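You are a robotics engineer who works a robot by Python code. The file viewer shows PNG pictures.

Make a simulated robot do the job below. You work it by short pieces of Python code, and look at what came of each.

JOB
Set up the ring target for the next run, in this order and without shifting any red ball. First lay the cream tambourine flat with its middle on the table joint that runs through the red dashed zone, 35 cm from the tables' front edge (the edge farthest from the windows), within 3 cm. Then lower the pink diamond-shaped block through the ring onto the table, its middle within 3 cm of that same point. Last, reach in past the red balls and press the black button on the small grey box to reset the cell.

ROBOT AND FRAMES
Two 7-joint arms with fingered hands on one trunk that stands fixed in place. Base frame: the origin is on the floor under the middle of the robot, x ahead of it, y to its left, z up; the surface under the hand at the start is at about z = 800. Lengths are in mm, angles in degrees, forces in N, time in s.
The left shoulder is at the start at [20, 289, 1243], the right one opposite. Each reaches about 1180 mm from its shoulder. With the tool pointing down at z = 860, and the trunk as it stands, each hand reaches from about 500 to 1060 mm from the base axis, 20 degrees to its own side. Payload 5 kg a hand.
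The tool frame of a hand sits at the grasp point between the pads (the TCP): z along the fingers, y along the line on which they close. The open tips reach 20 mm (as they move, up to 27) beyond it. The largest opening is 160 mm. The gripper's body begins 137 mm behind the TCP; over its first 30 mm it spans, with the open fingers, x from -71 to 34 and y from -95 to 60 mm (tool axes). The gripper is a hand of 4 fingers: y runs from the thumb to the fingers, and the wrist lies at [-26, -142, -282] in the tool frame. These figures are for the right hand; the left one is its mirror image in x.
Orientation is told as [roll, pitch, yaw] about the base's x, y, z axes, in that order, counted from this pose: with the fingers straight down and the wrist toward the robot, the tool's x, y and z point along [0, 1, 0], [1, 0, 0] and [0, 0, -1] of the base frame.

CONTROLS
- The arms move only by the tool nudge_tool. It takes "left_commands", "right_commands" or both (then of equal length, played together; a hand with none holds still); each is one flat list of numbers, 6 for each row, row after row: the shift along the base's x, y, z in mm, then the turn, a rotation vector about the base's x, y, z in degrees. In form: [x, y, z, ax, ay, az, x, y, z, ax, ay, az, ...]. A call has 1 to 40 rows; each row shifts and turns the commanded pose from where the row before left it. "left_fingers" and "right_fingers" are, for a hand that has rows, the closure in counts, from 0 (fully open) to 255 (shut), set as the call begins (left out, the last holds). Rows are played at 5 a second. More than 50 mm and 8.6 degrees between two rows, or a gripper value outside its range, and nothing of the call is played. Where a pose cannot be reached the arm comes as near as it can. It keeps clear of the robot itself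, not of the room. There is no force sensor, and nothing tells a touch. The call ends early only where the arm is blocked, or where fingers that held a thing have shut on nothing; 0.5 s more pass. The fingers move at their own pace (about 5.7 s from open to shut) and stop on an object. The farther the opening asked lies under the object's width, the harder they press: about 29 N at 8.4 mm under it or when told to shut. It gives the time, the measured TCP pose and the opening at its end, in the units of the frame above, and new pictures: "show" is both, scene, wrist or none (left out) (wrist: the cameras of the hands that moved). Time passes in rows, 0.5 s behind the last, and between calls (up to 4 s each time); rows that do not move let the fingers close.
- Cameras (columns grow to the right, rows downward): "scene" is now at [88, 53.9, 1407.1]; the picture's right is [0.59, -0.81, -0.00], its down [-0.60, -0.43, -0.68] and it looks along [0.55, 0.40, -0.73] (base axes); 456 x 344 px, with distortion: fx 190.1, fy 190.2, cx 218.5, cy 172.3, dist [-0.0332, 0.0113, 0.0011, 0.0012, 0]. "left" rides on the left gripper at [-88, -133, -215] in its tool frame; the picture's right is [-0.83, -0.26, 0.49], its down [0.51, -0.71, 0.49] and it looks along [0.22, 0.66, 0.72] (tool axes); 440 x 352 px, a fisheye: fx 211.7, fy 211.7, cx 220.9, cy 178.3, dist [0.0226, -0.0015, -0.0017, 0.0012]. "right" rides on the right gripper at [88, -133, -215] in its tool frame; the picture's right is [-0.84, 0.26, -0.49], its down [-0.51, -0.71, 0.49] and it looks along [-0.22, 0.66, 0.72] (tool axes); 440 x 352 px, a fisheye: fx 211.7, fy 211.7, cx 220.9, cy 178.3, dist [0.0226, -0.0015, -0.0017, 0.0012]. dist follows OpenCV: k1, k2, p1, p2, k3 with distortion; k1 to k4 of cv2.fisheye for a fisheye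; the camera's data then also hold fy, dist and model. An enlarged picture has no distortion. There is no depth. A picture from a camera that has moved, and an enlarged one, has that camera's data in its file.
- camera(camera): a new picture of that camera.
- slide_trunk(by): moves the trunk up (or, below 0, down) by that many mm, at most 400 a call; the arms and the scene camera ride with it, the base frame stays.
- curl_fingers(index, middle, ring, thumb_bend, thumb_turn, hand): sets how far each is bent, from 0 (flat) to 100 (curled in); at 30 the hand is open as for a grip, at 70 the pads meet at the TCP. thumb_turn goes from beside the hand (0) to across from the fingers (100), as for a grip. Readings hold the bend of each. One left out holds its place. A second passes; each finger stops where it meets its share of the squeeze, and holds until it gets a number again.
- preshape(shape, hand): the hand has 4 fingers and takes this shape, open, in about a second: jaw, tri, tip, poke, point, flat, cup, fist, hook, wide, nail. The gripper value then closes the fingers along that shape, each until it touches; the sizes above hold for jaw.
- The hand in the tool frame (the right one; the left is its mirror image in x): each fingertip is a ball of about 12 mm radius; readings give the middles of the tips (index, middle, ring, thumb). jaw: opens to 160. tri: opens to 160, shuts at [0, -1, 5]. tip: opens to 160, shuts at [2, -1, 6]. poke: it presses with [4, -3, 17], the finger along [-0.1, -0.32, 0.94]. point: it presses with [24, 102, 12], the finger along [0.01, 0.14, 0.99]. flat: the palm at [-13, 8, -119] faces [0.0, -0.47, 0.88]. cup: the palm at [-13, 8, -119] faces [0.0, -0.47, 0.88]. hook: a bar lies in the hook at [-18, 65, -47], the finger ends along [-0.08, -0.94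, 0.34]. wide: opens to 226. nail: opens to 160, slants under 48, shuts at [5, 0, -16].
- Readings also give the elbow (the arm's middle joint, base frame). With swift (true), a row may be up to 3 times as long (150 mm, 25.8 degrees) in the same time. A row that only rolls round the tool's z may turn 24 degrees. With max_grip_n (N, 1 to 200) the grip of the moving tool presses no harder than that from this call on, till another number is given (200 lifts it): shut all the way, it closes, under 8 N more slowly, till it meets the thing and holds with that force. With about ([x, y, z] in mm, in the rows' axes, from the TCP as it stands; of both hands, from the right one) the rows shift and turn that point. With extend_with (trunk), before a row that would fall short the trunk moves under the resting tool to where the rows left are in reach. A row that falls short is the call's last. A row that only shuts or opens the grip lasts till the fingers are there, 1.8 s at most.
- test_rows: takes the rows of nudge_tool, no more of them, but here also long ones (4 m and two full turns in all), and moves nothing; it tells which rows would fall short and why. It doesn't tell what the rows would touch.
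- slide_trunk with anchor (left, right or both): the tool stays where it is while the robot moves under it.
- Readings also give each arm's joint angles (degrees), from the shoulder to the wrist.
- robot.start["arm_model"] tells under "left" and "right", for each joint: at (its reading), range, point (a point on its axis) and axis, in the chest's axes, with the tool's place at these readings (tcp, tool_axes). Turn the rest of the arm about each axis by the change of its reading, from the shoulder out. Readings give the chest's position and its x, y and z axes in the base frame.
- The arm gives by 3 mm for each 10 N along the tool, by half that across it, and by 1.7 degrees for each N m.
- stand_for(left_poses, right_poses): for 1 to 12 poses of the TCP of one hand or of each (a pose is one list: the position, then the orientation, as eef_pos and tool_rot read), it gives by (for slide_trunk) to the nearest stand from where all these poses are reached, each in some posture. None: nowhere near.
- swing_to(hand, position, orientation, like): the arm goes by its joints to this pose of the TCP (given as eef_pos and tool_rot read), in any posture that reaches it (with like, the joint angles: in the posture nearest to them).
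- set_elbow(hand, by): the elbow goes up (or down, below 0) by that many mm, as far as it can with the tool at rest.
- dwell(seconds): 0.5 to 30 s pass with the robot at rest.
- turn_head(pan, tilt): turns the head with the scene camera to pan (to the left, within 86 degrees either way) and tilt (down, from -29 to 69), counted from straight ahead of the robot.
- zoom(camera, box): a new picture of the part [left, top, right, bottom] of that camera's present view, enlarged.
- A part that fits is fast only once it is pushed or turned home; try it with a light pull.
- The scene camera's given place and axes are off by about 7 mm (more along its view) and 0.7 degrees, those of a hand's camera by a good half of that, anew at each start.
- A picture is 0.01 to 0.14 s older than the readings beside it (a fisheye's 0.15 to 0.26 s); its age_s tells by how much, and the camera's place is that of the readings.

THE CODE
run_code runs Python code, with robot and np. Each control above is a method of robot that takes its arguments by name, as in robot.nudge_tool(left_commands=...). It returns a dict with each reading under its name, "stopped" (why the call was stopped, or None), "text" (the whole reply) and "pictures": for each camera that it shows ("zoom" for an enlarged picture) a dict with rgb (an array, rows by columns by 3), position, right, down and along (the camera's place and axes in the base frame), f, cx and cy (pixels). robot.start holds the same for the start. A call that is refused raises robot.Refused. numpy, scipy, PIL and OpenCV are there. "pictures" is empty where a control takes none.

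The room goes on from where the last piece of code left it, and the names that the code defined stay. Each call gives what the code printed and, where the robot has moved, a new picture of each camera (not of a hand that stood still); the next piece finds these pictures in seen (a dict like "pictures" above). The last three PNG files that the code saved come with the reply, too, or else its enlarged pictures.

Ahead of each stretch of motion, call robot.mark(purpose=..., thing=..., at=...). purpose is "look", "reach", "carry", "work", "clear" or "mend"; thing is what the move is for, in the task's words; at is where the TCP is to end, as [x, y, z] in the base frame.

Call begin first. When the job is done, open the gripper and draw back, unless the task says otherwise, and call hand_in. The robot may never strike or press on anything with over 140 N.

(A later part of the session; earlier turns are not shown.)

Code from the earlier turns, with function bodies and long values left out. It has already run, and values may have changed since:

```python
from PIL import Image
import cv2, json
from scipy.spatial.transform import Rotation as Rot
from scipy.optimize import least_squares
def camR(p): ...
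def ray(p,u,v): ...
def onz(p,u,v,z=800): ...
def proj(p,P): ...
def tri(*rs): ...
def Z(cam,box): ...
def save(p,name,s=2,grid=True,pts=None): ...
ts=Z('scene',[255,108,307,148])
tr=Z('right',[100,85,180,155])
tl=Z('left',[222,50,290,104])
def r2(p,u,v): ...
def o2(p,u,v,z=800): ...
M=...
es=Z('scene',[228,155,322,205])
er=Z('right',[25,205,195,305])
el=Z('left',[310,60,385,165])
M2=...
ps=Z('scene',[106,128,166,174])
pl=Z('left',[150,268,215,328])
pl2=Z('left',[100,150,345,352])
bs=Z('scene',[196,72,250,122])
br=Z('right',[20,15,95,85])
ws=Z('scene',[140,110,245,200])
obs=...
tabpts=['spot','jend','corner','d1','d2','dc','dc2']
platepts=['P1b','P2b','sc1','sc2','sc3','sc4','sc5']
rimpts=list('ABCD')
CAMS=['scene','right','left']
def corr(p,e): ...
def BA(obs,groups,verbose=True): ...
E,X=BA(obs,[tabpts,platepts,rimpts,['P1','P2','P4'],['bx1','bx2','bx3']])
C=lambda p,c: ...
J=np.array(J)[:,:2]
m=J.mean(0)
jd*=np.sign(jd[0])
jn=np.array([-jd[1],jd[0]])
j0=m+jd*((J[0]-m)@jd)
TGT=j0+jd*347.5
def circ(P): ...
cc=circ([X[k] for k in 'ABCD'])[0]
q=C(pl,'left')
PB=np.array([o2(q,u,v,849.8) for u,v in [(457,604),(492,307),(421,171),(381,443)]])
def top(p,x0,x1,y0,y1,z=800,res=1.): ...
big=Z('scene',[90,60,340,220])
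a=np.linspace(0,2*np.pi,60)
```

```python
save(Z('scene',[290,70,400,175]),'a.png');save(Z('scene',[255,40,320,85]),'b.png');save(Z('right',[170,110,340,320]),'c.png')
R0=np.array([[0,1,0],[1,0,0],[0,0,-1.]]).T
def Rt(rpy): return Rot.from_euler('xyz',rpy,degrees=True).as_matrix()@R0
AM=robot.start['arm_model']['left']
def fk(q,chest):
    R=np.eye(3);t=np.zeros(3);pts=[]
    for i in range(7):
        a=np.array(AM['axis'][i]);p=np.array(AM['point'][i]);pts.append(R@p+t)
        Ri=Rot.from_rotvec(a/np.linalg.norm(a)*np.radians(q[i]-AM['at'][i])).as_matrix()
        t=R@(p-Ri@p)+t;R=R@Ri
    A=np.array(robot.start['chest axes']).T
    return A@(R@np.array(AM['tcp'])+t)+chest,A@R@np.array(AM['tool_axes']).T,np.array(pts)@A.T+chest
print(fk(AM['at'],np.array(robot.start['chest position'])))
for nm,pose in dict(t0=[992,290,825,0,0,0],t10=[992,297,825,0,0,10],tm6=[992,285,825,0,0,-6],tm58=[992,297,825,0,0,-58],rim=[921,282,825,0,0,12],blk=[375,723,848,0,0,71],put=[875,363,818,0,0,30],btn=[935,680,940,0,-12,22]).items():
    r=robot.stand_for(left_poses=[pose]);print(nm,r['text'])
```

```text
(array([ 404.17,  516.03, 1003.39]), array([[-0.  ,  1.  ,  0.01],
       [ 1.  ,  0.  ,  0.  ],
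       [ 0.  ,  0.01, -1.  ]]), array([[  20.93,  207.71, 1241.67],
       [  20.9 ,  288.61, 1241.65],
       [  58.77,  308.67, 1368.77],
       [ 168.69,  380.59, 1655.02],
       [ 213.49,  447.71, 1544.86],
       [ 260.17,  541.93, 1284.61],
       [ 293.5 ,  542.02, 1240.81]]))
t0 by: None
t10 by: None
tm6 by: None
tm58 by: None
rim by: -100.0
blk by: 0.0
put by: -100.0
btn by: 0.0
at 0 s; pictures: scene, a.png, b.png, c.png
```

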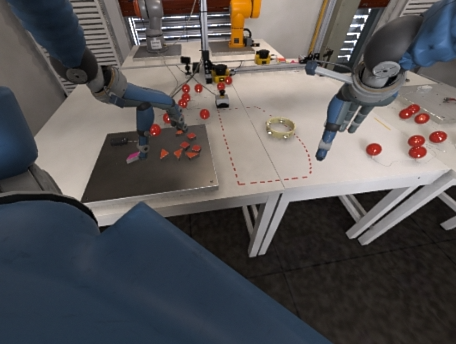

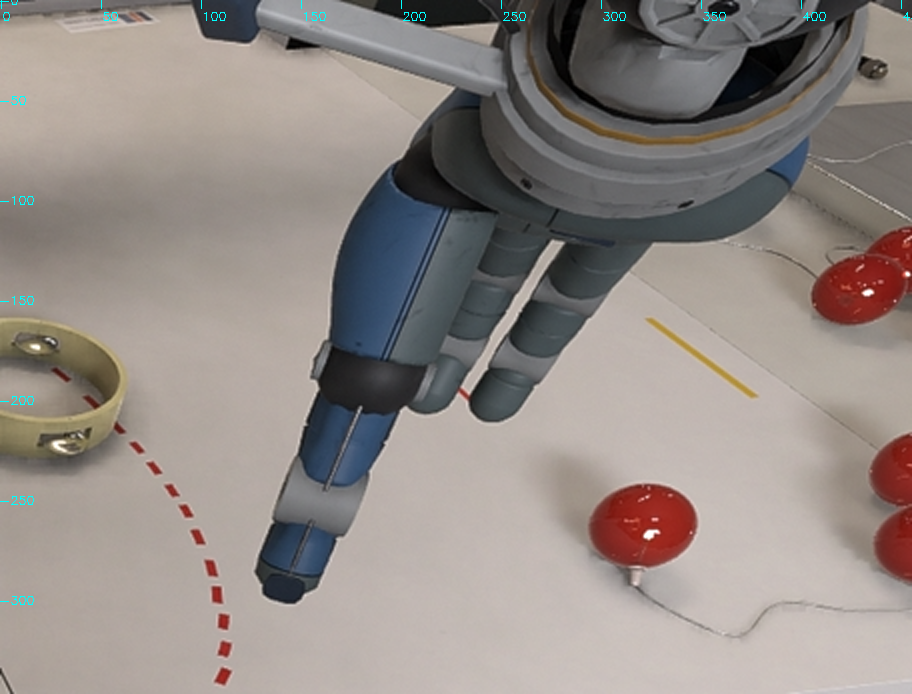

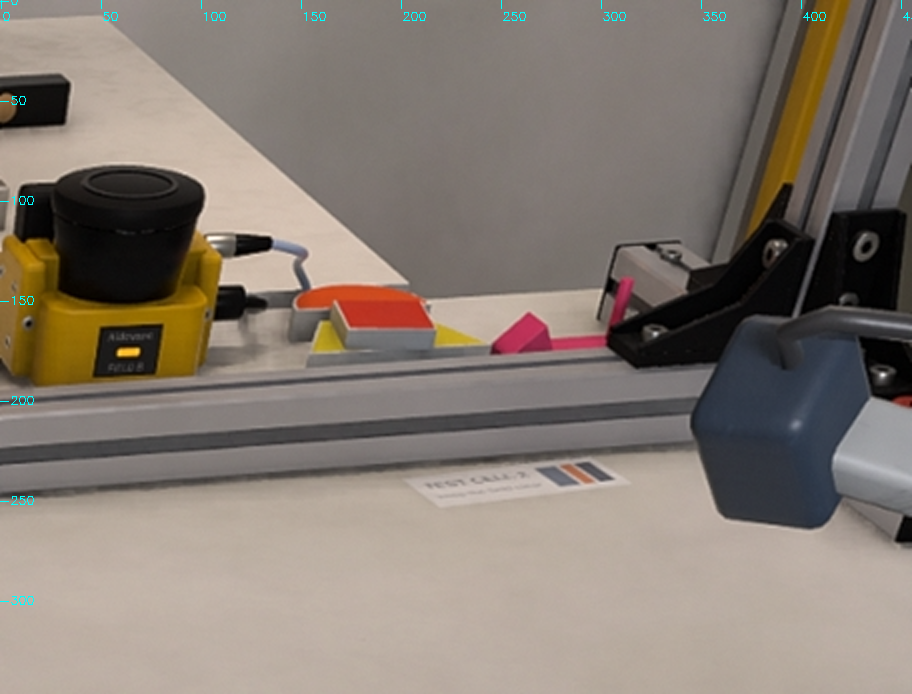

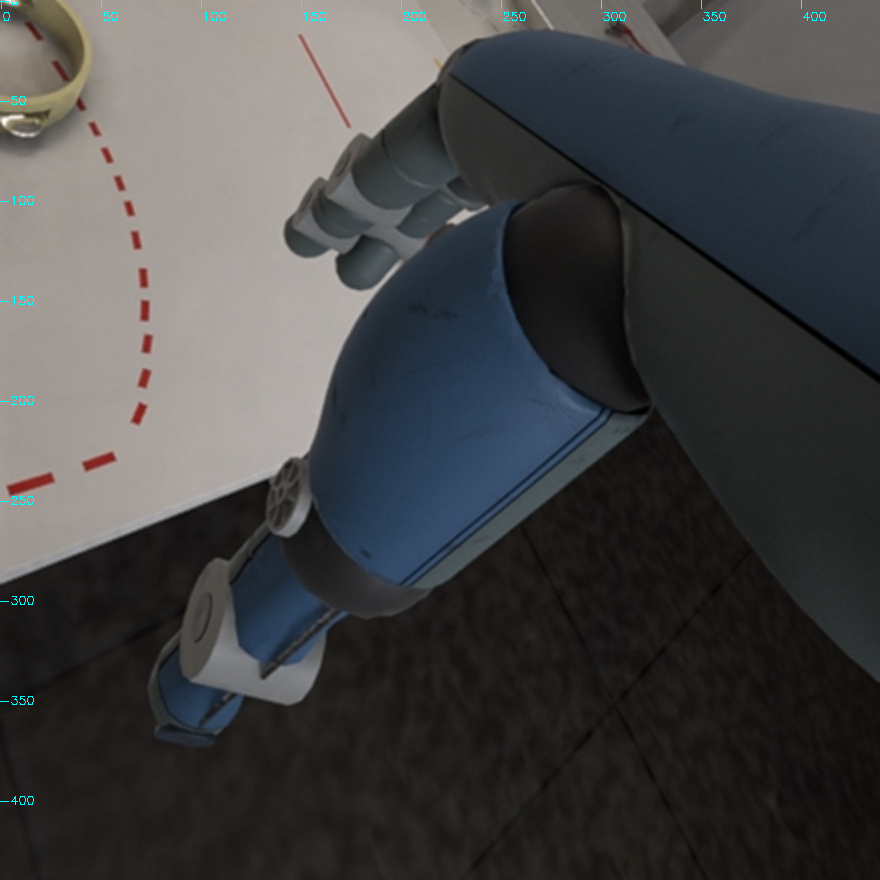

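```python
cur=dict(p=np.array(robot.start['left_eef_pos'],float),R=Rt(robot.start['left_tool_rot']))
def longrows(poses,start=None):
    p,R=(cur['p'],cur['R']) if start is None else start;rows=[]
    for ps_ in poses:
        p2=np.array(ps_[:3],float);R2=Rt(ps_[3:]);rows+=list(p2-p)+list(np.degrees(Rot.from_matrix(R2@R.T).as_rotvec()));p,R=p2,R2
    return [float(round(x,3)) for x in rows]
def test(poses): print(robot.test_rows(left_commands=longrows(poses))['text'],'\n')
test([[992,290,900,0,0,0],[992,290,815,0,0,0]])
test([[921,282,900,0,0,12],[921,282,825,0,0,12],[804,348,825,0,0,12],[804,348,920,0,0,12],[375,723,930,0,0,71],[375,723,848,0,0,71],[375,723,930,0,0,71],[875,363,900,0,0,20],[875,363,818,0,0,20],[875,363,950,0,0,20],[935,680,960,0,-12,22],[935,680,870,0,-12,22]])
```

```text
every row is in reach
left fingertips at the last pose, as now bent (base frame): [[1081.0, 277.0, 814.0], [1082.0, 307.0, 813.0], [1083.0, 336.0, 819.0], [897.0, 289.0, 816.0]] 

every row is in reach
left fingertips at the last pose, as now bent (base frame): [[1020.0, 702.0, 888.0], [1010.0, 730.0, 887.0], [999.0, 757.0, 893.0], [849.0, 645.0, 851.0]]
at 0 s; pictures: scene
```

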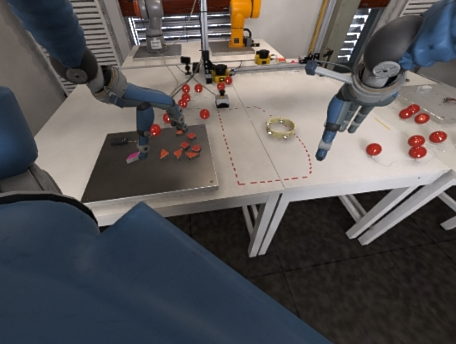

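```python
def plan(poses,step=45.,astep=7.5,blend=40.,acc=3):
    P=[cur['p']]+[np.array(p[:3],float) for p in poses]
    A=[Rot.from_matrix(cur['R']@R0.T).as_euler('xyz',degrees=True)]+[np.array(p[3:],float) for p in poses]
    W=np.c_[np.array(P),np.array(A)];pts=[W[0]]
    for i in range(1,len(W)-1):
        l0=np.linalg.norm(W[i,:3]-W[i-1,:3]);l1=np.linalg.norm(W[i+1,:3]-W[i,:3])
        a=W[i]+(W[i-1]-W[i])*min(.5,blend/max(l0,1e-6));b=W[i]+(W[i+1]-W[i])*min(.5,blend/max(l1,1e-6))
        pts+=[(1-t)**2*a+2*t*(1-t)*W[i]+t*t*b for t in np.linspace(0,1,15)]
    pts.append(W[-1]);pts=np.array(pts);d=np.diff(pts,axis=0)
    s=np.r_[0,np.cumsum(np.maximum(np.linalg.norm(d[:,:3],axis=1)/step,np.linalg.norm(d[:,3:],axis=1)/astep)+1e-9)]
    n=1
    while True:
        k=np.arange(n);v=np.minimum(1,np.minimum(k+1,n-k)/acc)
        if v.sum()>=s[-1]: break
        n+=1
    ss=np.cumsum(v)/v.sum()*s[-1]
    return [list(x) for x in np.array([np.interp(ss,s,pts[:,j]) for j in range(6)]).T]
def rep(r):
    print('stopped',r['stopped'],'t',r['time_s'])
    for k in ('left_eef_pos','left_tool_rot','left_grip_width','left_shape','left_bend','left_fingertips','left_joint angles','left_elbow','chest position'): print(' ',k,np.array(r[k]).tolist())
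def play(dense,**kw):
    global last
    r=robot.nudge_tool(left_commands=longrows(dense),**kw);last=r
    if r['stopped']: cur['p']=np.array(r['left_eef_pos'],float);cur['R']=Rt(r['left_tool_rot']);print(r['text'])
    else: cur['p']=np.array(dense[-1][:3],float);cur['R']=Rt(dense[-1][3:])
    rep(r);return r
def tips(r): return np.array(r['left_fingertips'])@Rt(r['left_tool_rot']).T+np.array(r['left_eef_pos'])
d=plan([[900,315,945,0,0,-9],[989,282,880,0,0,-10]],blend=80)
print(len(d));test(d+[[989,282,826,0,0,-10]])
tt=robot.test_rows(left_commands=longrows(d+[[989,282,826,0,0,-10]]))['text']
if tt.startswith('every row'):
    robot.mark(purpose='reach',thing='cream tambourine',at=[989,282,826])
    rep(robot.preshape(shape='wide',hand='left'))
    r=play(d,left_fingers=28)
    print(tips(r))
```

```text
17
every row is in reach
left fingertips at the last pose, as now bent (base frame): [[1074.0, 254.0, 825.0], [1081.0, 283.0, 824.0], [1087.0, 312.0, 830.0], [895.0, 297.0, 827.0]] 

stopped None t 0.9
  left_eef_pos [410.5, 519.2, 998.5]
  left_tool_rot [-0.1, 0.0, 0.1]
  left_grip_width 216.2
  left_shape wide
  left_bend [19.0, 20.0, 16.0, 0.0, 100.0]
  left_fingertips [[-10.5, 122.8, -18.2], [20.4, 122.4, -17.0], [49.1, 125.0, -24.5], [-0.5, -127.1, -20.1]]
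  left_joint angles [163.5, 8.7, -47.2, 141.4, -77.7, 33.0, 37.9]
  left_elbow [168.3, 381.5, 1657.0]
  chest position [8.2, 2.9, 1240.7]
stopped None t 5.0
  left_eef_pos [988.3, 281.6, 880.8]
  left_tool_rot [-0.1, 0.6, -10.1]
  left_grip_width 200.2
  left_shape wide
  left_bend [24.0, 23.0, 22.0, 0.0, 100.0]
  left_fingertips [[-11.5, 112.4, -9.4], [20.1, 112.9, -8.1], [49.5, 113.2, -14.3], [0.1, -114.2, -9.0]]
  left_joint angles [101.4, -8.9, -35.8, 41.8, -113.3, 37.3, 136.1]
  left_elbow [464.6, 238.1, 1303.6]
  chest position [12.1, 2.3, 1242.0]
[[1097.04  250.57  889.04]
 [1103.05  281.59  887.68]
 [1108.57  310.48  893.83]
 [ 875.99  301.72  891.  ]]
at 5 s; pictures: scene, left
```

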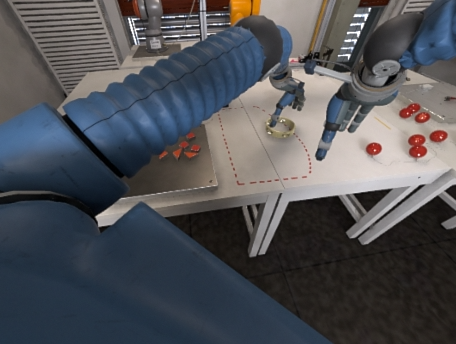

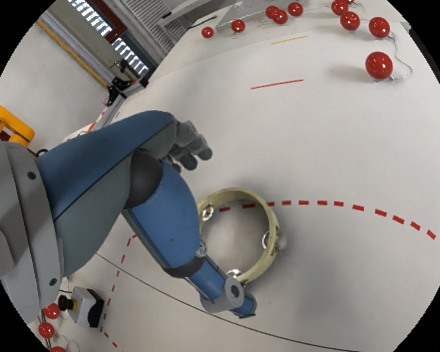

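```python
h1=Z('left',[175,175,300,300]);h2=Z('left',[45,270,125,350]);ps2=Z('scene',[106,135,166,181])
ringpts=lambda c,r=75.3,z=833.8:np.c_[c[0]+r*np.cos(a),c[1]+r*np.sin(a),a*0+z]
save(C(h1,'left'),'a.png',pts=np.r_[ringpts(cc),[X[k] for k in 'ABCD']]);save(C(h2,'left'),'b.png',pts=[X[k] for k in ('btn','bx1','bx2','bx3','dc','dc2')])
save(Z('scene',[250,85,320,145]),'c.png')
```

```text
at 5 s; pictures: a.png, b.png, c.png
```

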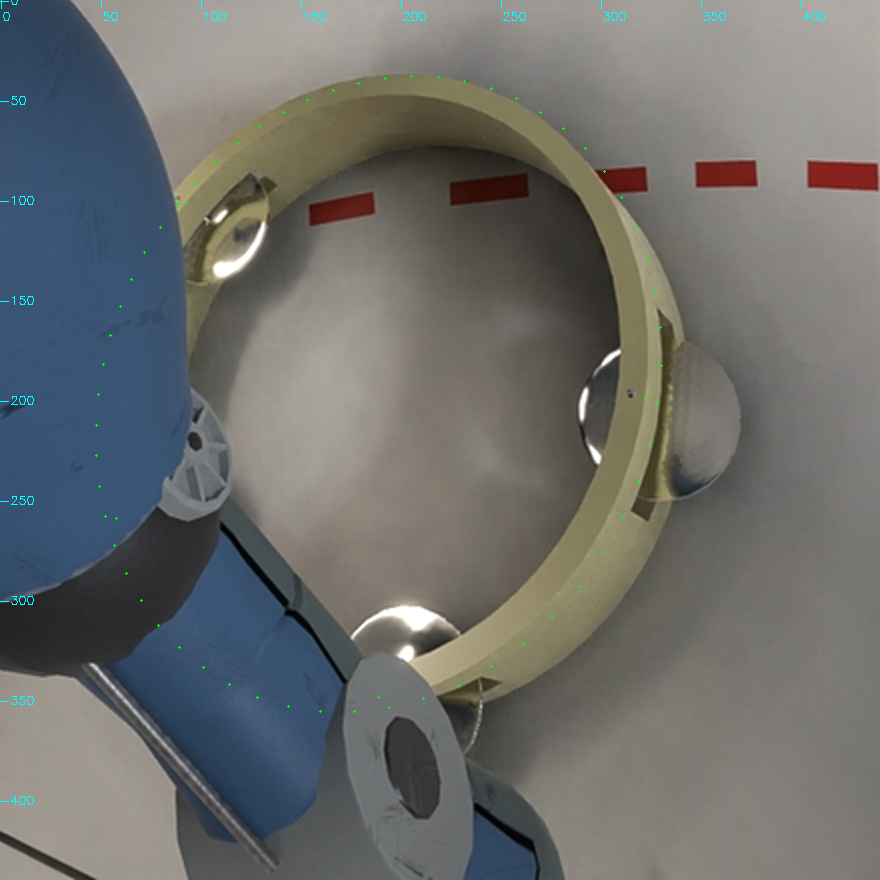

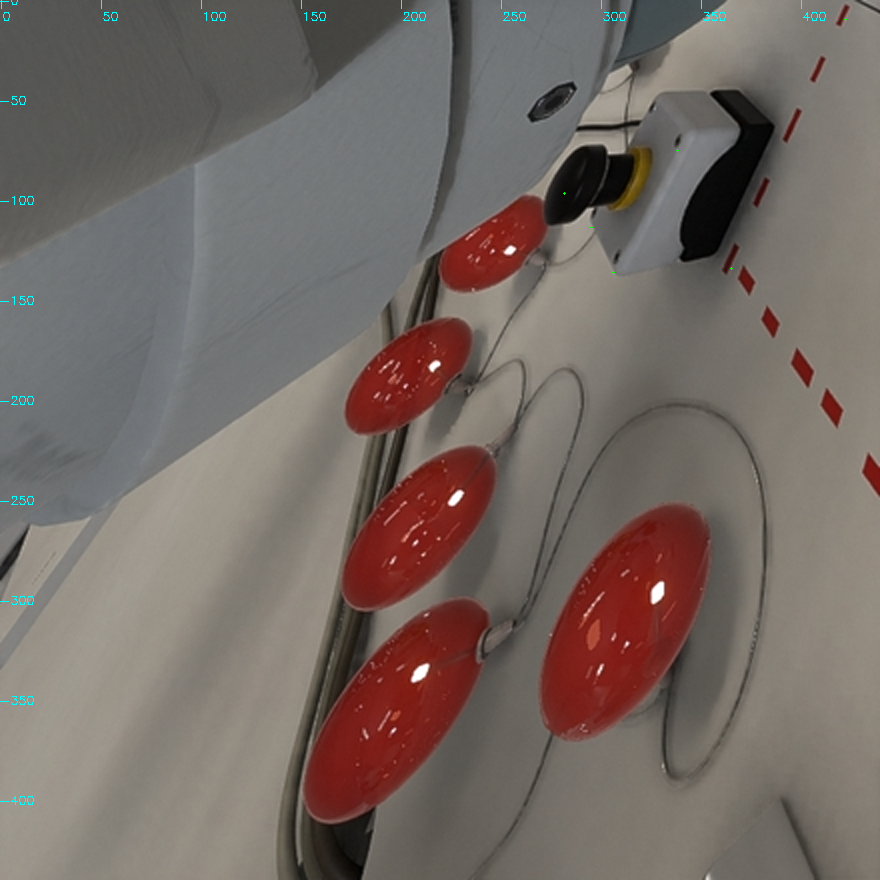

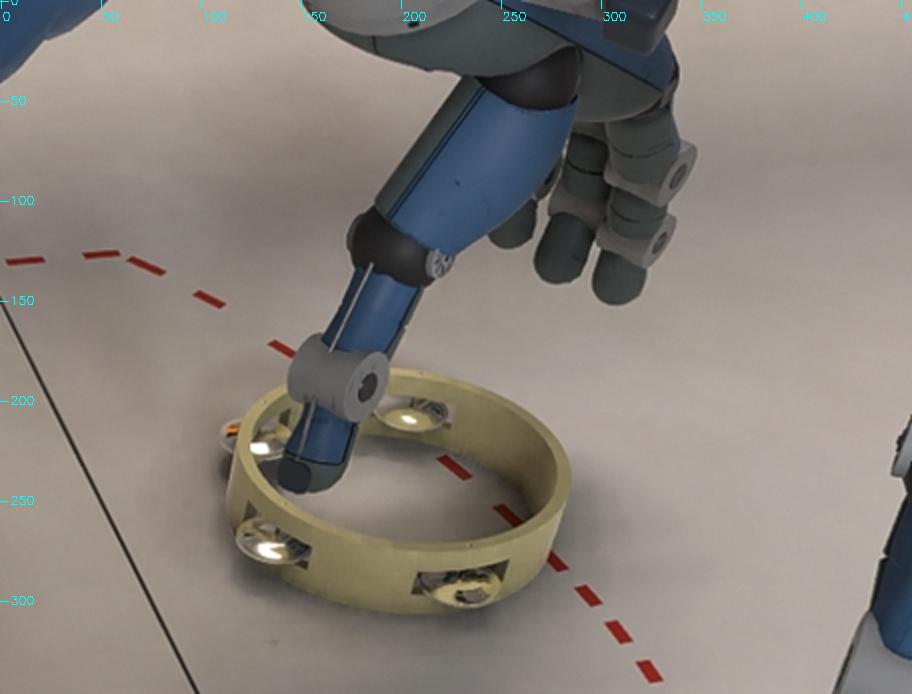

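```python
r=play(plan([[989,282,826,0,0,-10]],step=24,acc=2),left_fingers=48,max_grip_n=18)
print(tips(r))
if not r['stopped']:
    r=robot.curl_fingers(index=40,middle=40,thumb_bend=40,hand='left');rep(r);print(tips(r));print(r['text'][:300])
save(Z('scene',[250,95,320,155]),'a.png');save(Z('left',[150,130,310,330]),'b.png');save(Z('right',[90,65,190,160]),'c.png')
```

```text
stopped None t 6.4
  left_eef_pos [988.8, 282.3, 826.6]
  left_tool_rot [0.1, 0.2, -10.0]
  left_grip_width 185.0
  left_shape wide
  left_bend [30.0, 27.0, 25.0, 10.0, 99.0]
  left_fingertips [[-10.3, 97.5, -0.5], [19.1, 101.9, -1.1], [48.2, 104.8, -6.7], [0.1, -99.2, -2.8]]
  left_joint angles [96.6, -8.2, -35.6, 39.0, -111.6, 34.4, 135.0]
  left_elbow [465.8, 247.7, 1264.5]
  chest position [12.1, 2.4, 1242.0]
[[1083.03  255.22  826.74]
 [1092.47  283.41  827.38]
 [1100.4   311.55  833.02]
 [ 891.13  299.62  829.75]]
stopped None t 7.8
  left_eef_pos [989.7, 282.8, 828.0]
  left_tool_rot [0.0, 0.3, -10.0]
  left_grip_width 149.5
  left_shape fingers
  left_bend [38.0, 35.0, 25.0, 37.0, 97.0]
  left_fingertips [[-10.8, 77.1, 5.8], [19.8, 82.5, 4.5], [48.2, 104.8, -6.7], [-3.5, -86.9, 4.0]]
  left_joint angles [96.6, -8.1, -35.8, 38.7, -111.7, 34.6, 135.3]
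  left_elbow [465.8, 247.7, 1264.5]
  chest position [12.0, 2.4, 1242.0]
[[1063.72  258.78  821.8 ]
 [1074.36  287.98  823.07]
 [1101.31  312.06  834.15]
 [ 903.49  294.45  824.46]]
time_s: 7.8
left_eef_pos: [989.7, 282.8, 828.0]
left_tool_rot: [0.0, 0.3, -10.0]
left_grip_width: 149.5
left_shape: fingers
left_bend: [38.0, 35.0, 25.0, 37.0, 97.0]
left_fingertips: [[-10.8, 77.1, 5.8], [19.8, 82.5, 4.5], [48.2, 104.8, -6.7], [-3.5, -86.9, 4.0]]
left_joint angles: [96.6, -8.1, -35.
at 8 s; pictures: scene, left, a.png, b.png, c.png
```

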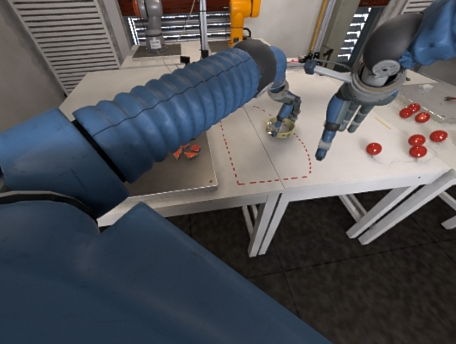

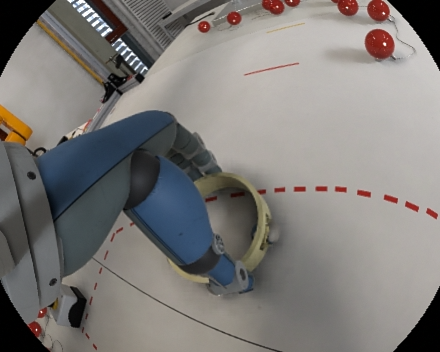

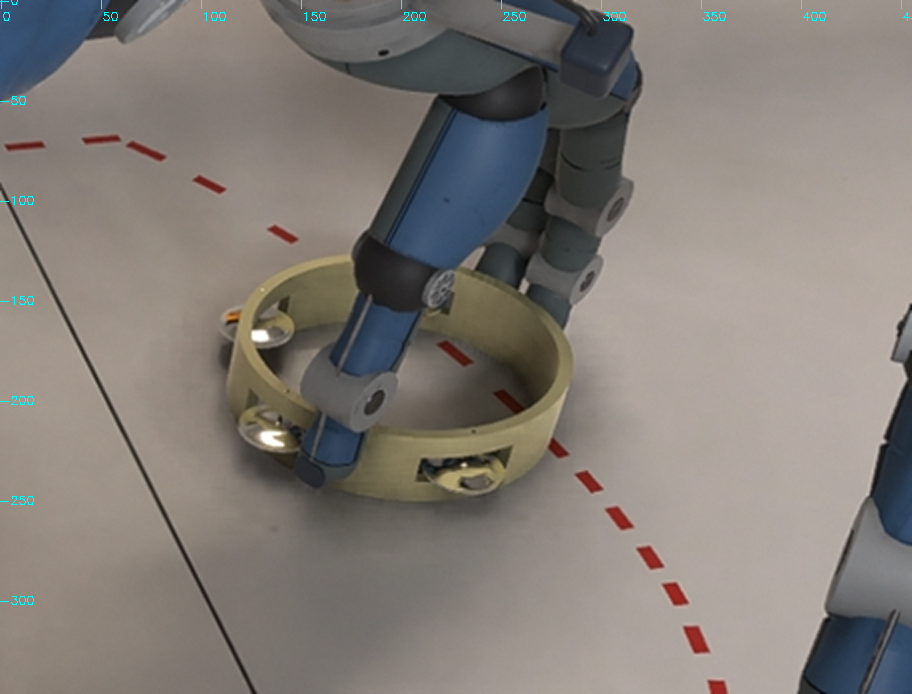

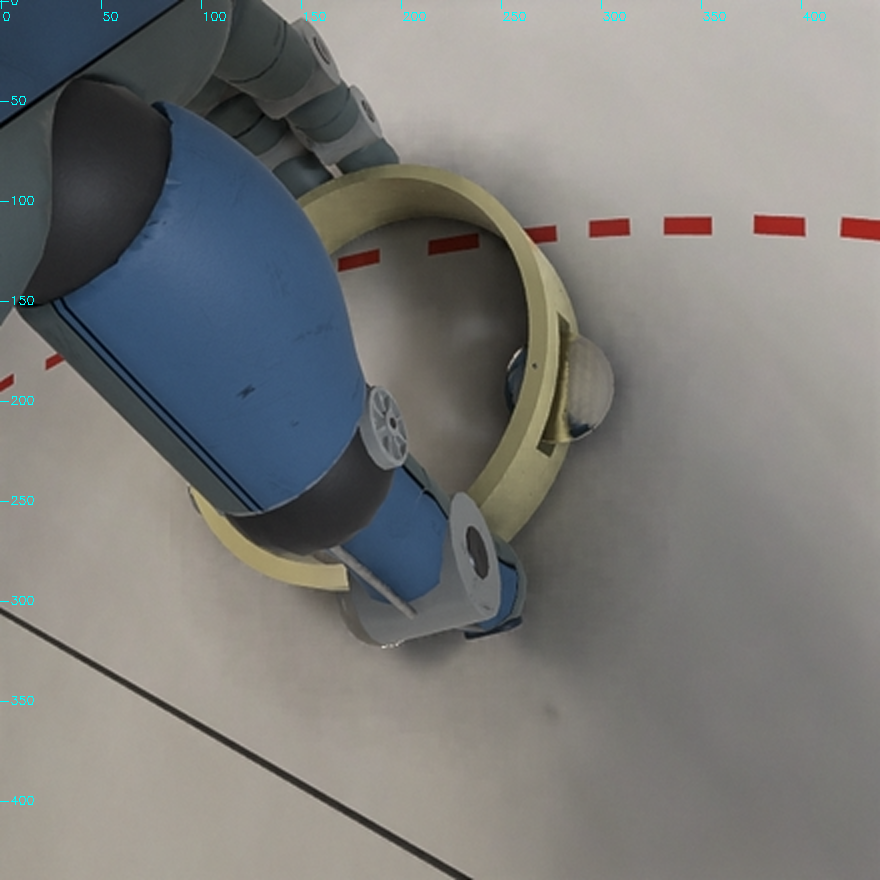

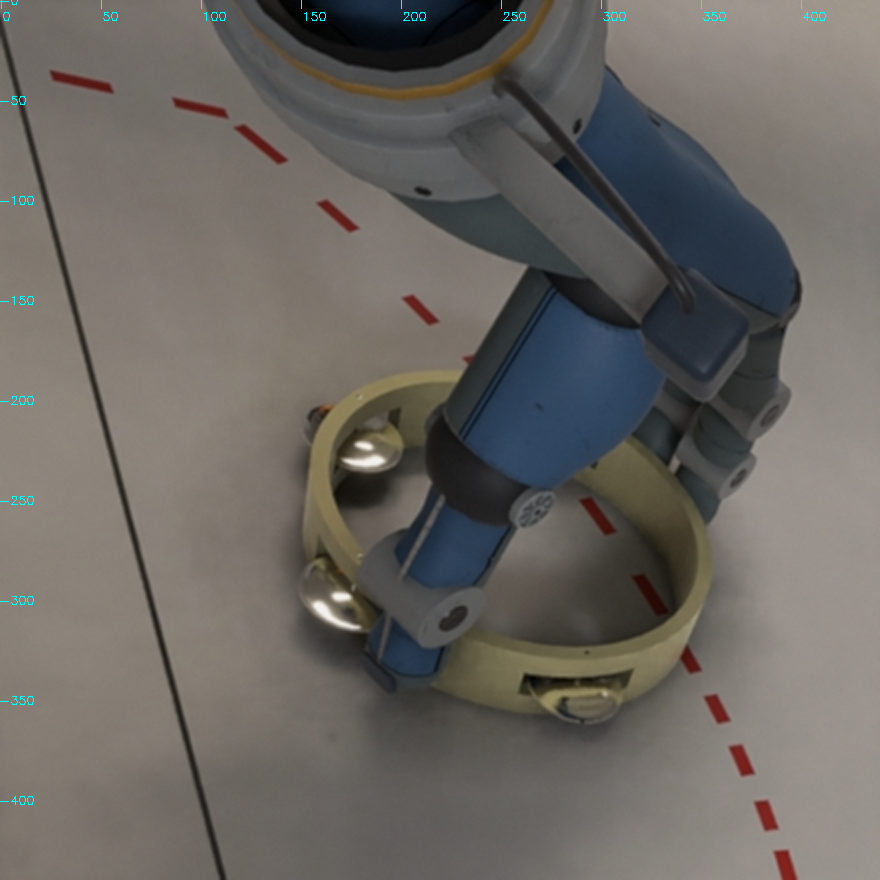

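```python
robot.mark(purpose='carry',thing='cream tambourine',at=[873,349.5,827])
r=play(plan([[987,283,862,0,0,-10],[873,349.5,862,0,0,-10],[873,349.5,843,0,0,-10]],step=24,blend=20,acc=3))
g1=Z('scene',[225,100,295,160]);g2=Z('left',[150,130,310,330]);g3=Z('right',[45,80,145,175])
pts=np.r_[ringpts(TGT,z=850),[[*TGT,800]]]
save(C(g1,'scene'),'a.png',pts=pts);save(C(g2,'left'),'b.png',pts=pts);save(C(g3,'right'),'c.png',pts=pts)
```

```text
stopped None t 11.2
  left_eef_pos [870.2, 346.7, 845.4]
  left_tool_rot [0.0, 0.1, -10.0]
  left_grip_width 149.9
  left_shape fingers
  left_bend [38.0, 36.0, 25.0, 37.0, 96.0]
  left_fingertips [[-11.4, 76.1, 6.2], [19.8, 80.8, 4.8], [48.2, 104.8, -6.7], [-5.1, -88.7, 3.7]]
  left_joint angles [116.3, -1.5, -16.6, 75.8, -96.5, 22.0, 93.7]
  left_elbow [434.4, 287.0, 1414.5]
  chest position [11.2, 2.2, 1242.5]
at 11 s; pictures: scene, left, a.png, b.png, c.png
```

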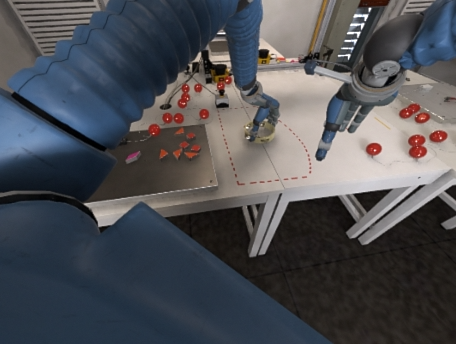

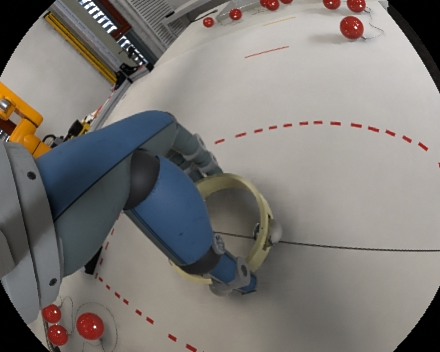

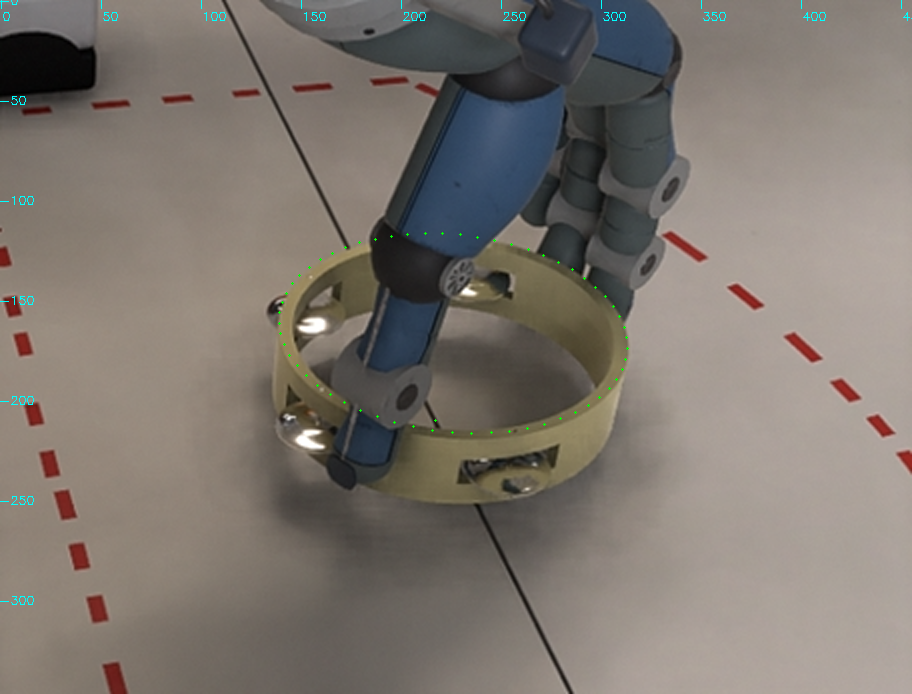

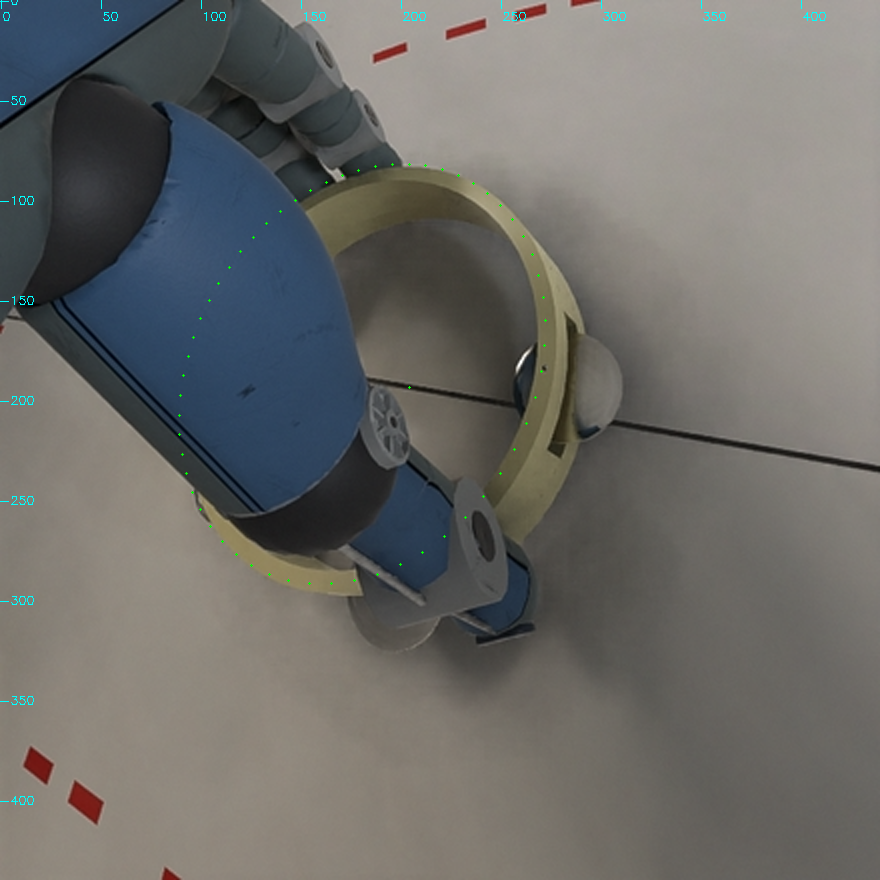

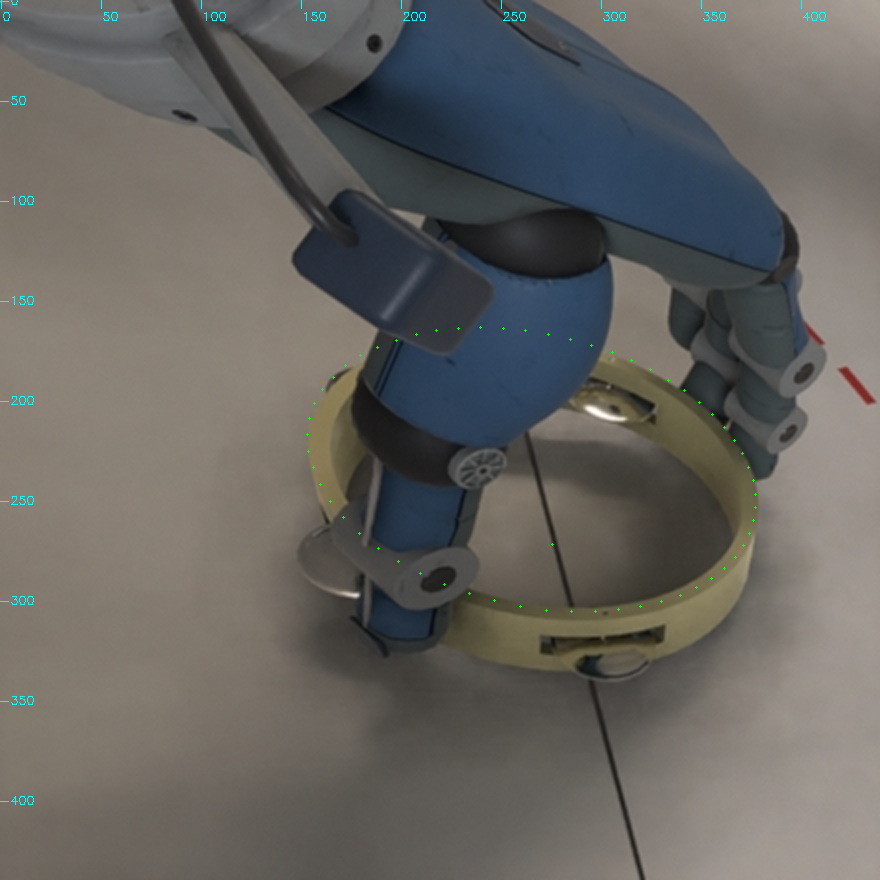

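```python
r=play(plan([[876,352,825.5,0,0,-10]],step=9,acc=2))
robot.mark(purpose='clear',thing='cream tambourine',at=[876,352,890])
r=robot.curl_fingers(index=28,middle=27,thumb_bend=18,hand='left');rep(r);print(tips(r),np.linalg.norm(tips(r)[:,:2]-TGT,axis=1))
g1=Z('scene',[225,100,295,160]);g2=Z('left',[150,130,310,330]);ps2=Z('scene',[106,135,166,181])
pts=np.r_[ringpts(TGT),[[*TGT,800]]]
save(C(g1,'scene'),'a.png',pts=pts);save(C(g2,'left'),'b.png',pts=pts);save(C(ps2,'scene'),'c.png',pts=PB)
```

```text
stopped None t 12.2
  left_eef_pos [872.7, 350.1, 828.9]
  left_tool_rot [-0.1, 0.3, -10.0]
  left_grip_width 150.0
  left_shape fingers
  left_bend [38.0, 36.0, 25.0, 37.0, 96.0]
  left_fingertips [[-11.4, 76.1, 6.2], [19.8, 80.8, 4.8], [48.2, 104.8, -6.7], [-5.9, -88.8, 3.2]]
  left_joint angles [114.4, -1.1, -16.7, 74.2, -96.1, 22.1, 93.5]
  left_elbow [442.1, 291.2, 1398.8]
  chest position [11.0, 2.1, 1242.5]
stopped None t 13.6
  left_eef_pos [873.2, 349.4, 828.3]
  left_tool_rot [0.0, 0.3, -10.0]
  left_grip_width 174.4
  left_shape fingers
  left_bend [36.0, 28.0, 25.0, 18.0, 97.0]
  left_fingertips [[-11.9, 78.6, 5.7], [19.1, 98.8, 5.1], [48.2, 104.8, -6.7], [1.4, -109.7, -3.6]]
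  left_joint angles [114.4, -0.8, -16.2, 74.4, -95.5, 21.6, 92.3]
  left_elbow [443.7, 290.2, 1398.7]
  chest position [11.3, 2.3, 1242.5]
[[948.51 324.04 822.19]
 [973.79 351.06 822.68]
 [984.81 378.66 834.45]
 [765.43 369.82 832.47]] [ 83.54  99.73 111.03 109.59]
at 14 s; pictures: scene, left, a.png, b.png, c.png
```

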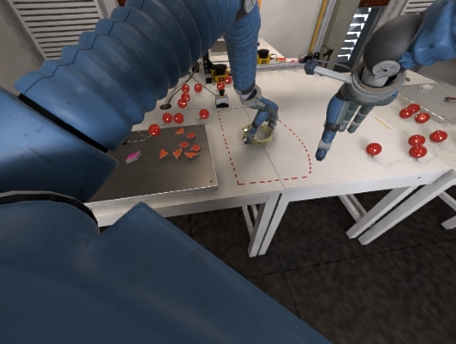

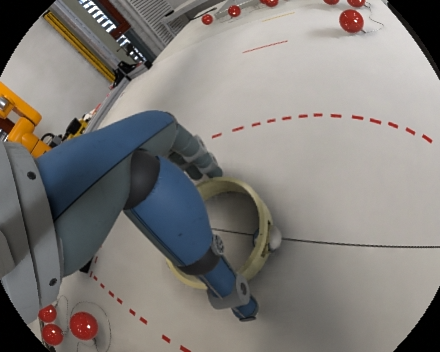

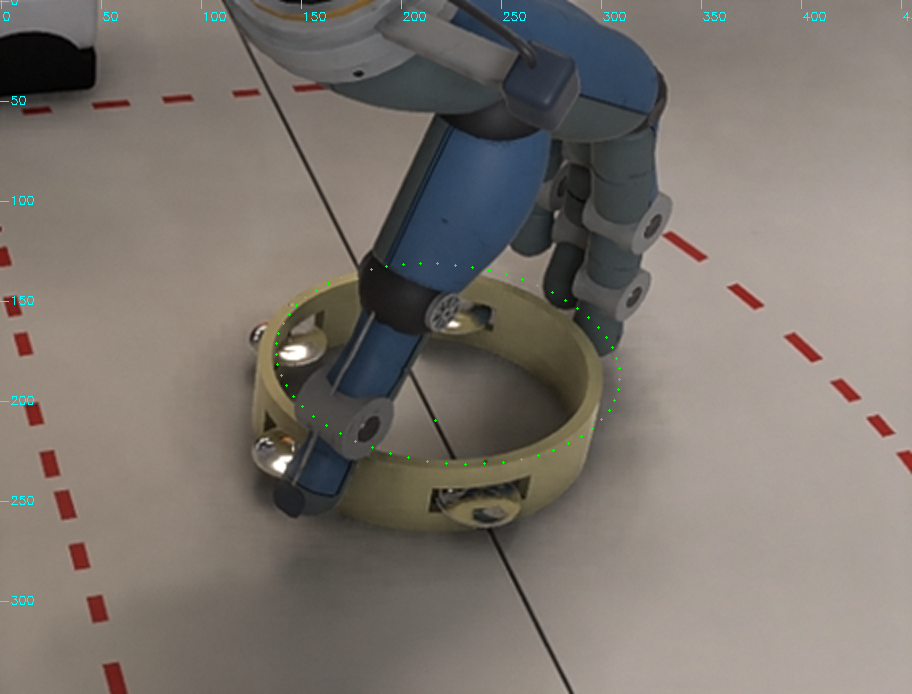

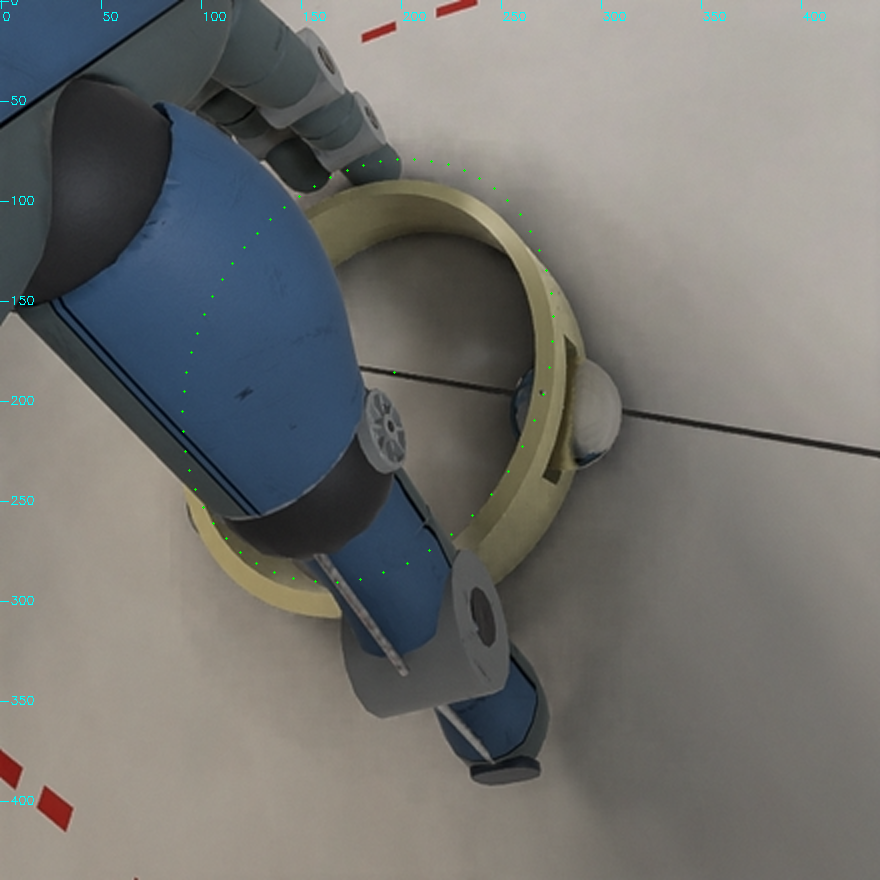

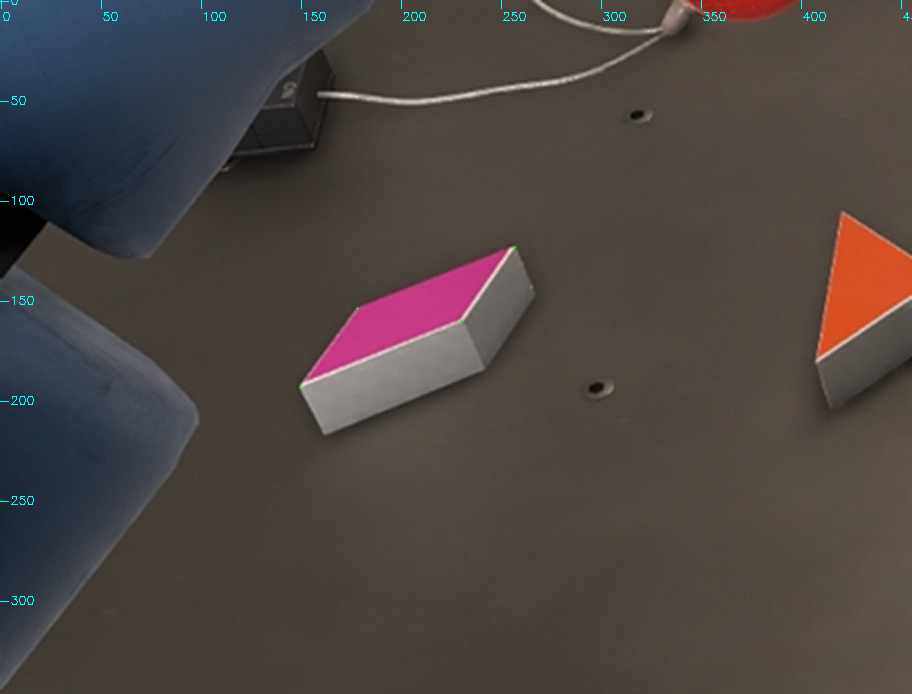

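```python
q=C(g2,'left');c1=circ([o2(q,u,v,833.8) for u,v in [(410,180),(490,206),(545,290),(551,380),(520,490),(470,556),(335,617),(250,594),(186,497),(310,207)]]);print(c1)
q=C(g1,'scene');c2=circ([o2(q,u,v,833.8) for u,v in [(257,355),(300,297),(355,274),(500,281),(601,385),(560,445),(460,469),(280,408)]]);print(c2)
for c in (c1,c2): print((c[0][:2]-j0)@jd,(c[0][:2]-j0)@jn,np.linalg.norm(tips(r)[:,:2]-c[0][:2],axis=1))
print([(o2(C(g2,'left'),*uv)[:2]-j0)@jn for uv in [(400,374),(878,454)]],[(o2(C(g1,'scene'),*uv)[:2]-j0)@jn for uv in [(432,412),(570,692)]])
print(robot.camera(camera='scene')['text'])
```

```text
(array([866.46, 367.88,  74.97]), array([-0.12,  0.45, -0.23, -0.86,  0.37,  0.46, -0.01,  0.07, -0.32,  0.18]))
(array([866.94, 367.46,  75.29]), array([ 0.68, -1.31, -0.19,  1.1 , -0.68,  0.35, -0.44,  0.49]))
344.71530673238436 9.069568659627548 [ 93.03 108.64 118.84 101.05]
344.76092145516594 8.434512548456691 [ 92.41 108.1  118.4  101.54]
[np.float64(0.5514482612429449), np.float64(0.6650725774536707)] [np.float64(-0.5724531565996432), np.float64(0.46257084292988965)]
taken
at 14 s; pictures: none, as the robot has not moved
```

```python
RC=np.array([866.7,367.7])
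r=play(plan([[879,351,860,0,0,-10],[868,358,895,0,0,-8]],step=26,blend=15,acc=2))
robot.mark(purpose='reach',thing='pink diamond-shaped block',at=[375,723,850])
r=robot.preshape(shape='tip',hand='left');rep(r);print(tips(r))
g1=Z('scene',[225,100,295,160]);save(C(g1,'scene'),'a.png',pts=ringpts(RC))
g4=Z('scene',[100,80,230,190]);save(g4,'b.png')
```

```text
stopped None t 15.0
  left_eef_pos [866.6, 357.3, 898.4]
  left_tool_rot [-0.2, -0.1, -8.2]
  left_grip_width 175.0
  left_shape fingers
  left_bend [33.0, 27.0, 25.0, 14.0, 97.0]
  left_fingertips [[-11.4, 86.5, 5.7], [19.0, 100.7, 5.4], [48.2, 104.8, -6.7], [1.3, -102.9, -1.8]]
  left_joint angles [120.9, -3.5, -19.9, 78.6, -98.9, 24.7, 99.1]
  left_elbow [417.6, 272.9, 1444.7]
  chest position [11.2, 2.2, 1244.9]
stopped None t 15.9
  left_eef_pos [866.0, 355.9, 899.6]
  left_tool_rot [-0.1, 0.0, -8.2]
  left_grip_width 147.0
  left_shape tip
  left_bend [32.0, 90.0, 92.0, 33.0, 97.0]
  left_fingertips [[-0.8, 84.9, 6.0], [15.9, -4.4, -66.9], [44.6, -11.8, -78.1], [-0.1, -92.8, 3.0]]
  left_joint angles [120.9, -3.6, -20.0, 78.7, -98.9, 24.7, 99.2]
  left_elbow [420.5, 273.4, 1443.5]
  chest position [10.9, 2.1, 1244.9]
[[949.92 342.99 893.6 ]
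 [863.93 372.38 966.47]
 [860.7  401.86 977.62]
 [774.13 369.03 896.6 ]]
at 16 s; pictures: scene, left, a.png, b.png
```

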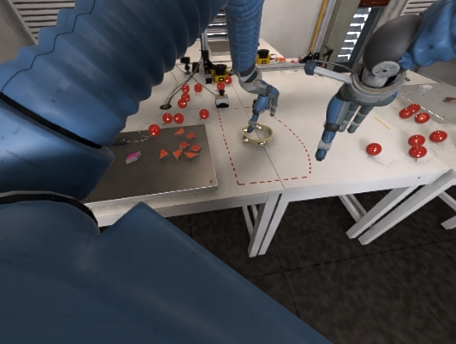

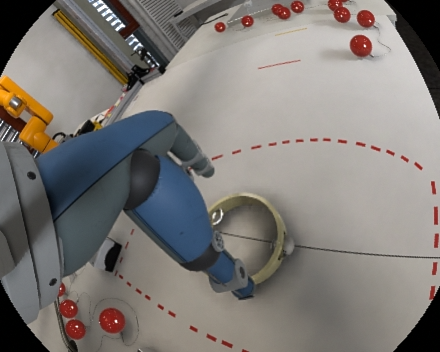

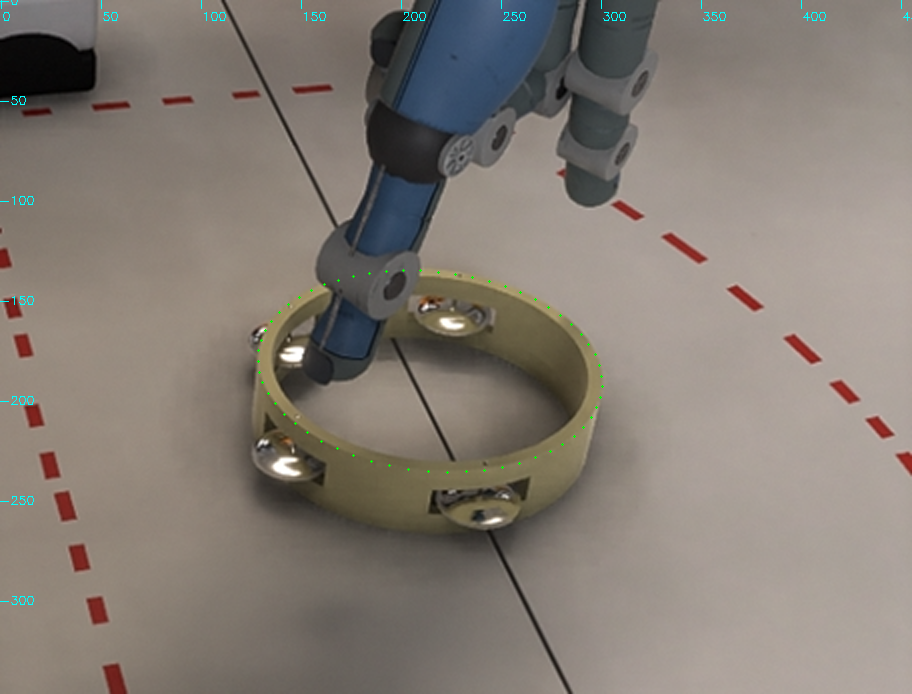

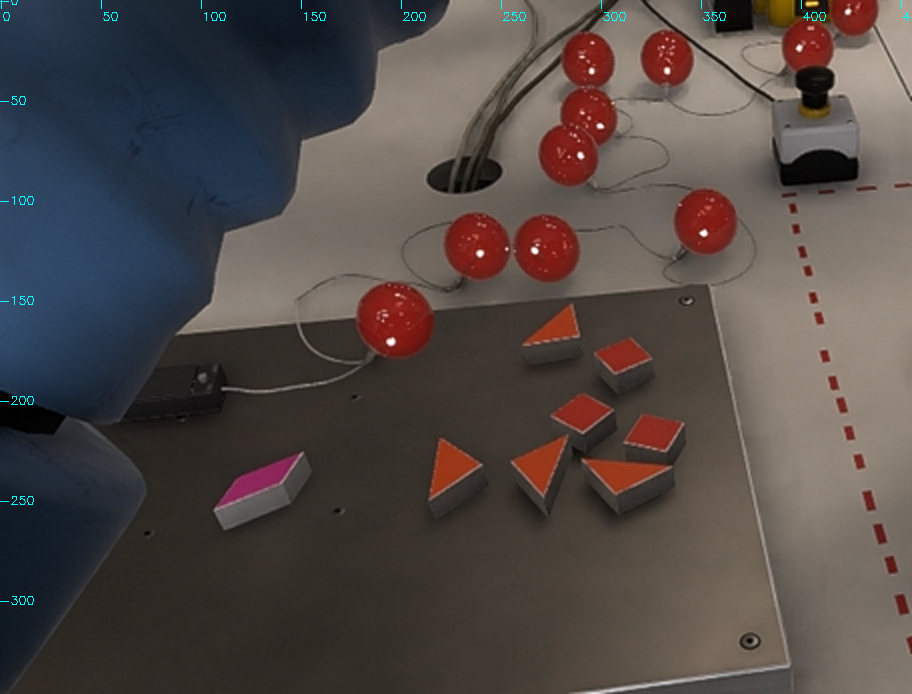

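```python
balls0=g4
d=plan([[760,437,925,0,0,10],[420,690,925,0,0,67],[375,723,885,0,0,71]],blend=50)
tt=robot.test_rows(left_commands=longrows(d+[[375,723,849,0,0,71]]))['text'];print(len(d),tt)
if tt.startswith('every row'):
    r=play(d,left_fingers=172);print(tips(r))
    g1=Z('scene',[100,125,170,185]);uv=proj(C(robot.camera(camera='left')['pictures']['left'],'left'),[375,723,860])[0];g2=Z('left',[uv[0]-55,uv[1]-55,uv[0]+55,uv[1]+55])
    pts=np.r_[PB,tips(r)[[0,3]]]
    save(C(g1,'scene'),'a.png',pts=pts);save(C(g2,'left'),'b.png',pts=pts)
```

```text
16 every row is in reach
left fingertips at the last pose, as now bent (base frame): [[403.0, 807.0, 849.0], [356.0, 721.0, 927.0], [327.0, 725.0, 940.0], [343.0, 633.0, 850.0]]
stopped None t 23.0
  left_eef_pos [374.6, 721.0, 888.4]
  left_tool_rot [0.1, 0.2, 70.8]
  left_grip_width 50.7
  left_shape tip
  left_bend [56.0, 93.0, 95.0, 57.0, 100.0]
  left_fingertips [[-1.6, 39.1, 6.6], [16.9, -5.3, -74.2], [45.6, -11.5, -87.2], [0.1, -39.6, 4.6]]
  left_joint angles [125.1, 2.1, -54.2, 131.9, -34.4, 30.0, 78.3]
  left_elbow [394.0, 332.0, 1481.3]
  chest position [8.5, 3.4, 1240.7]
[[388.95 757.38 881.66]
 [357.1  721.75 962.65]
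 [328.   725.37 975.72]
 [361.47 683.62 883.94]]
at 23 s; pictures: scene, left, a.png, b.png
```

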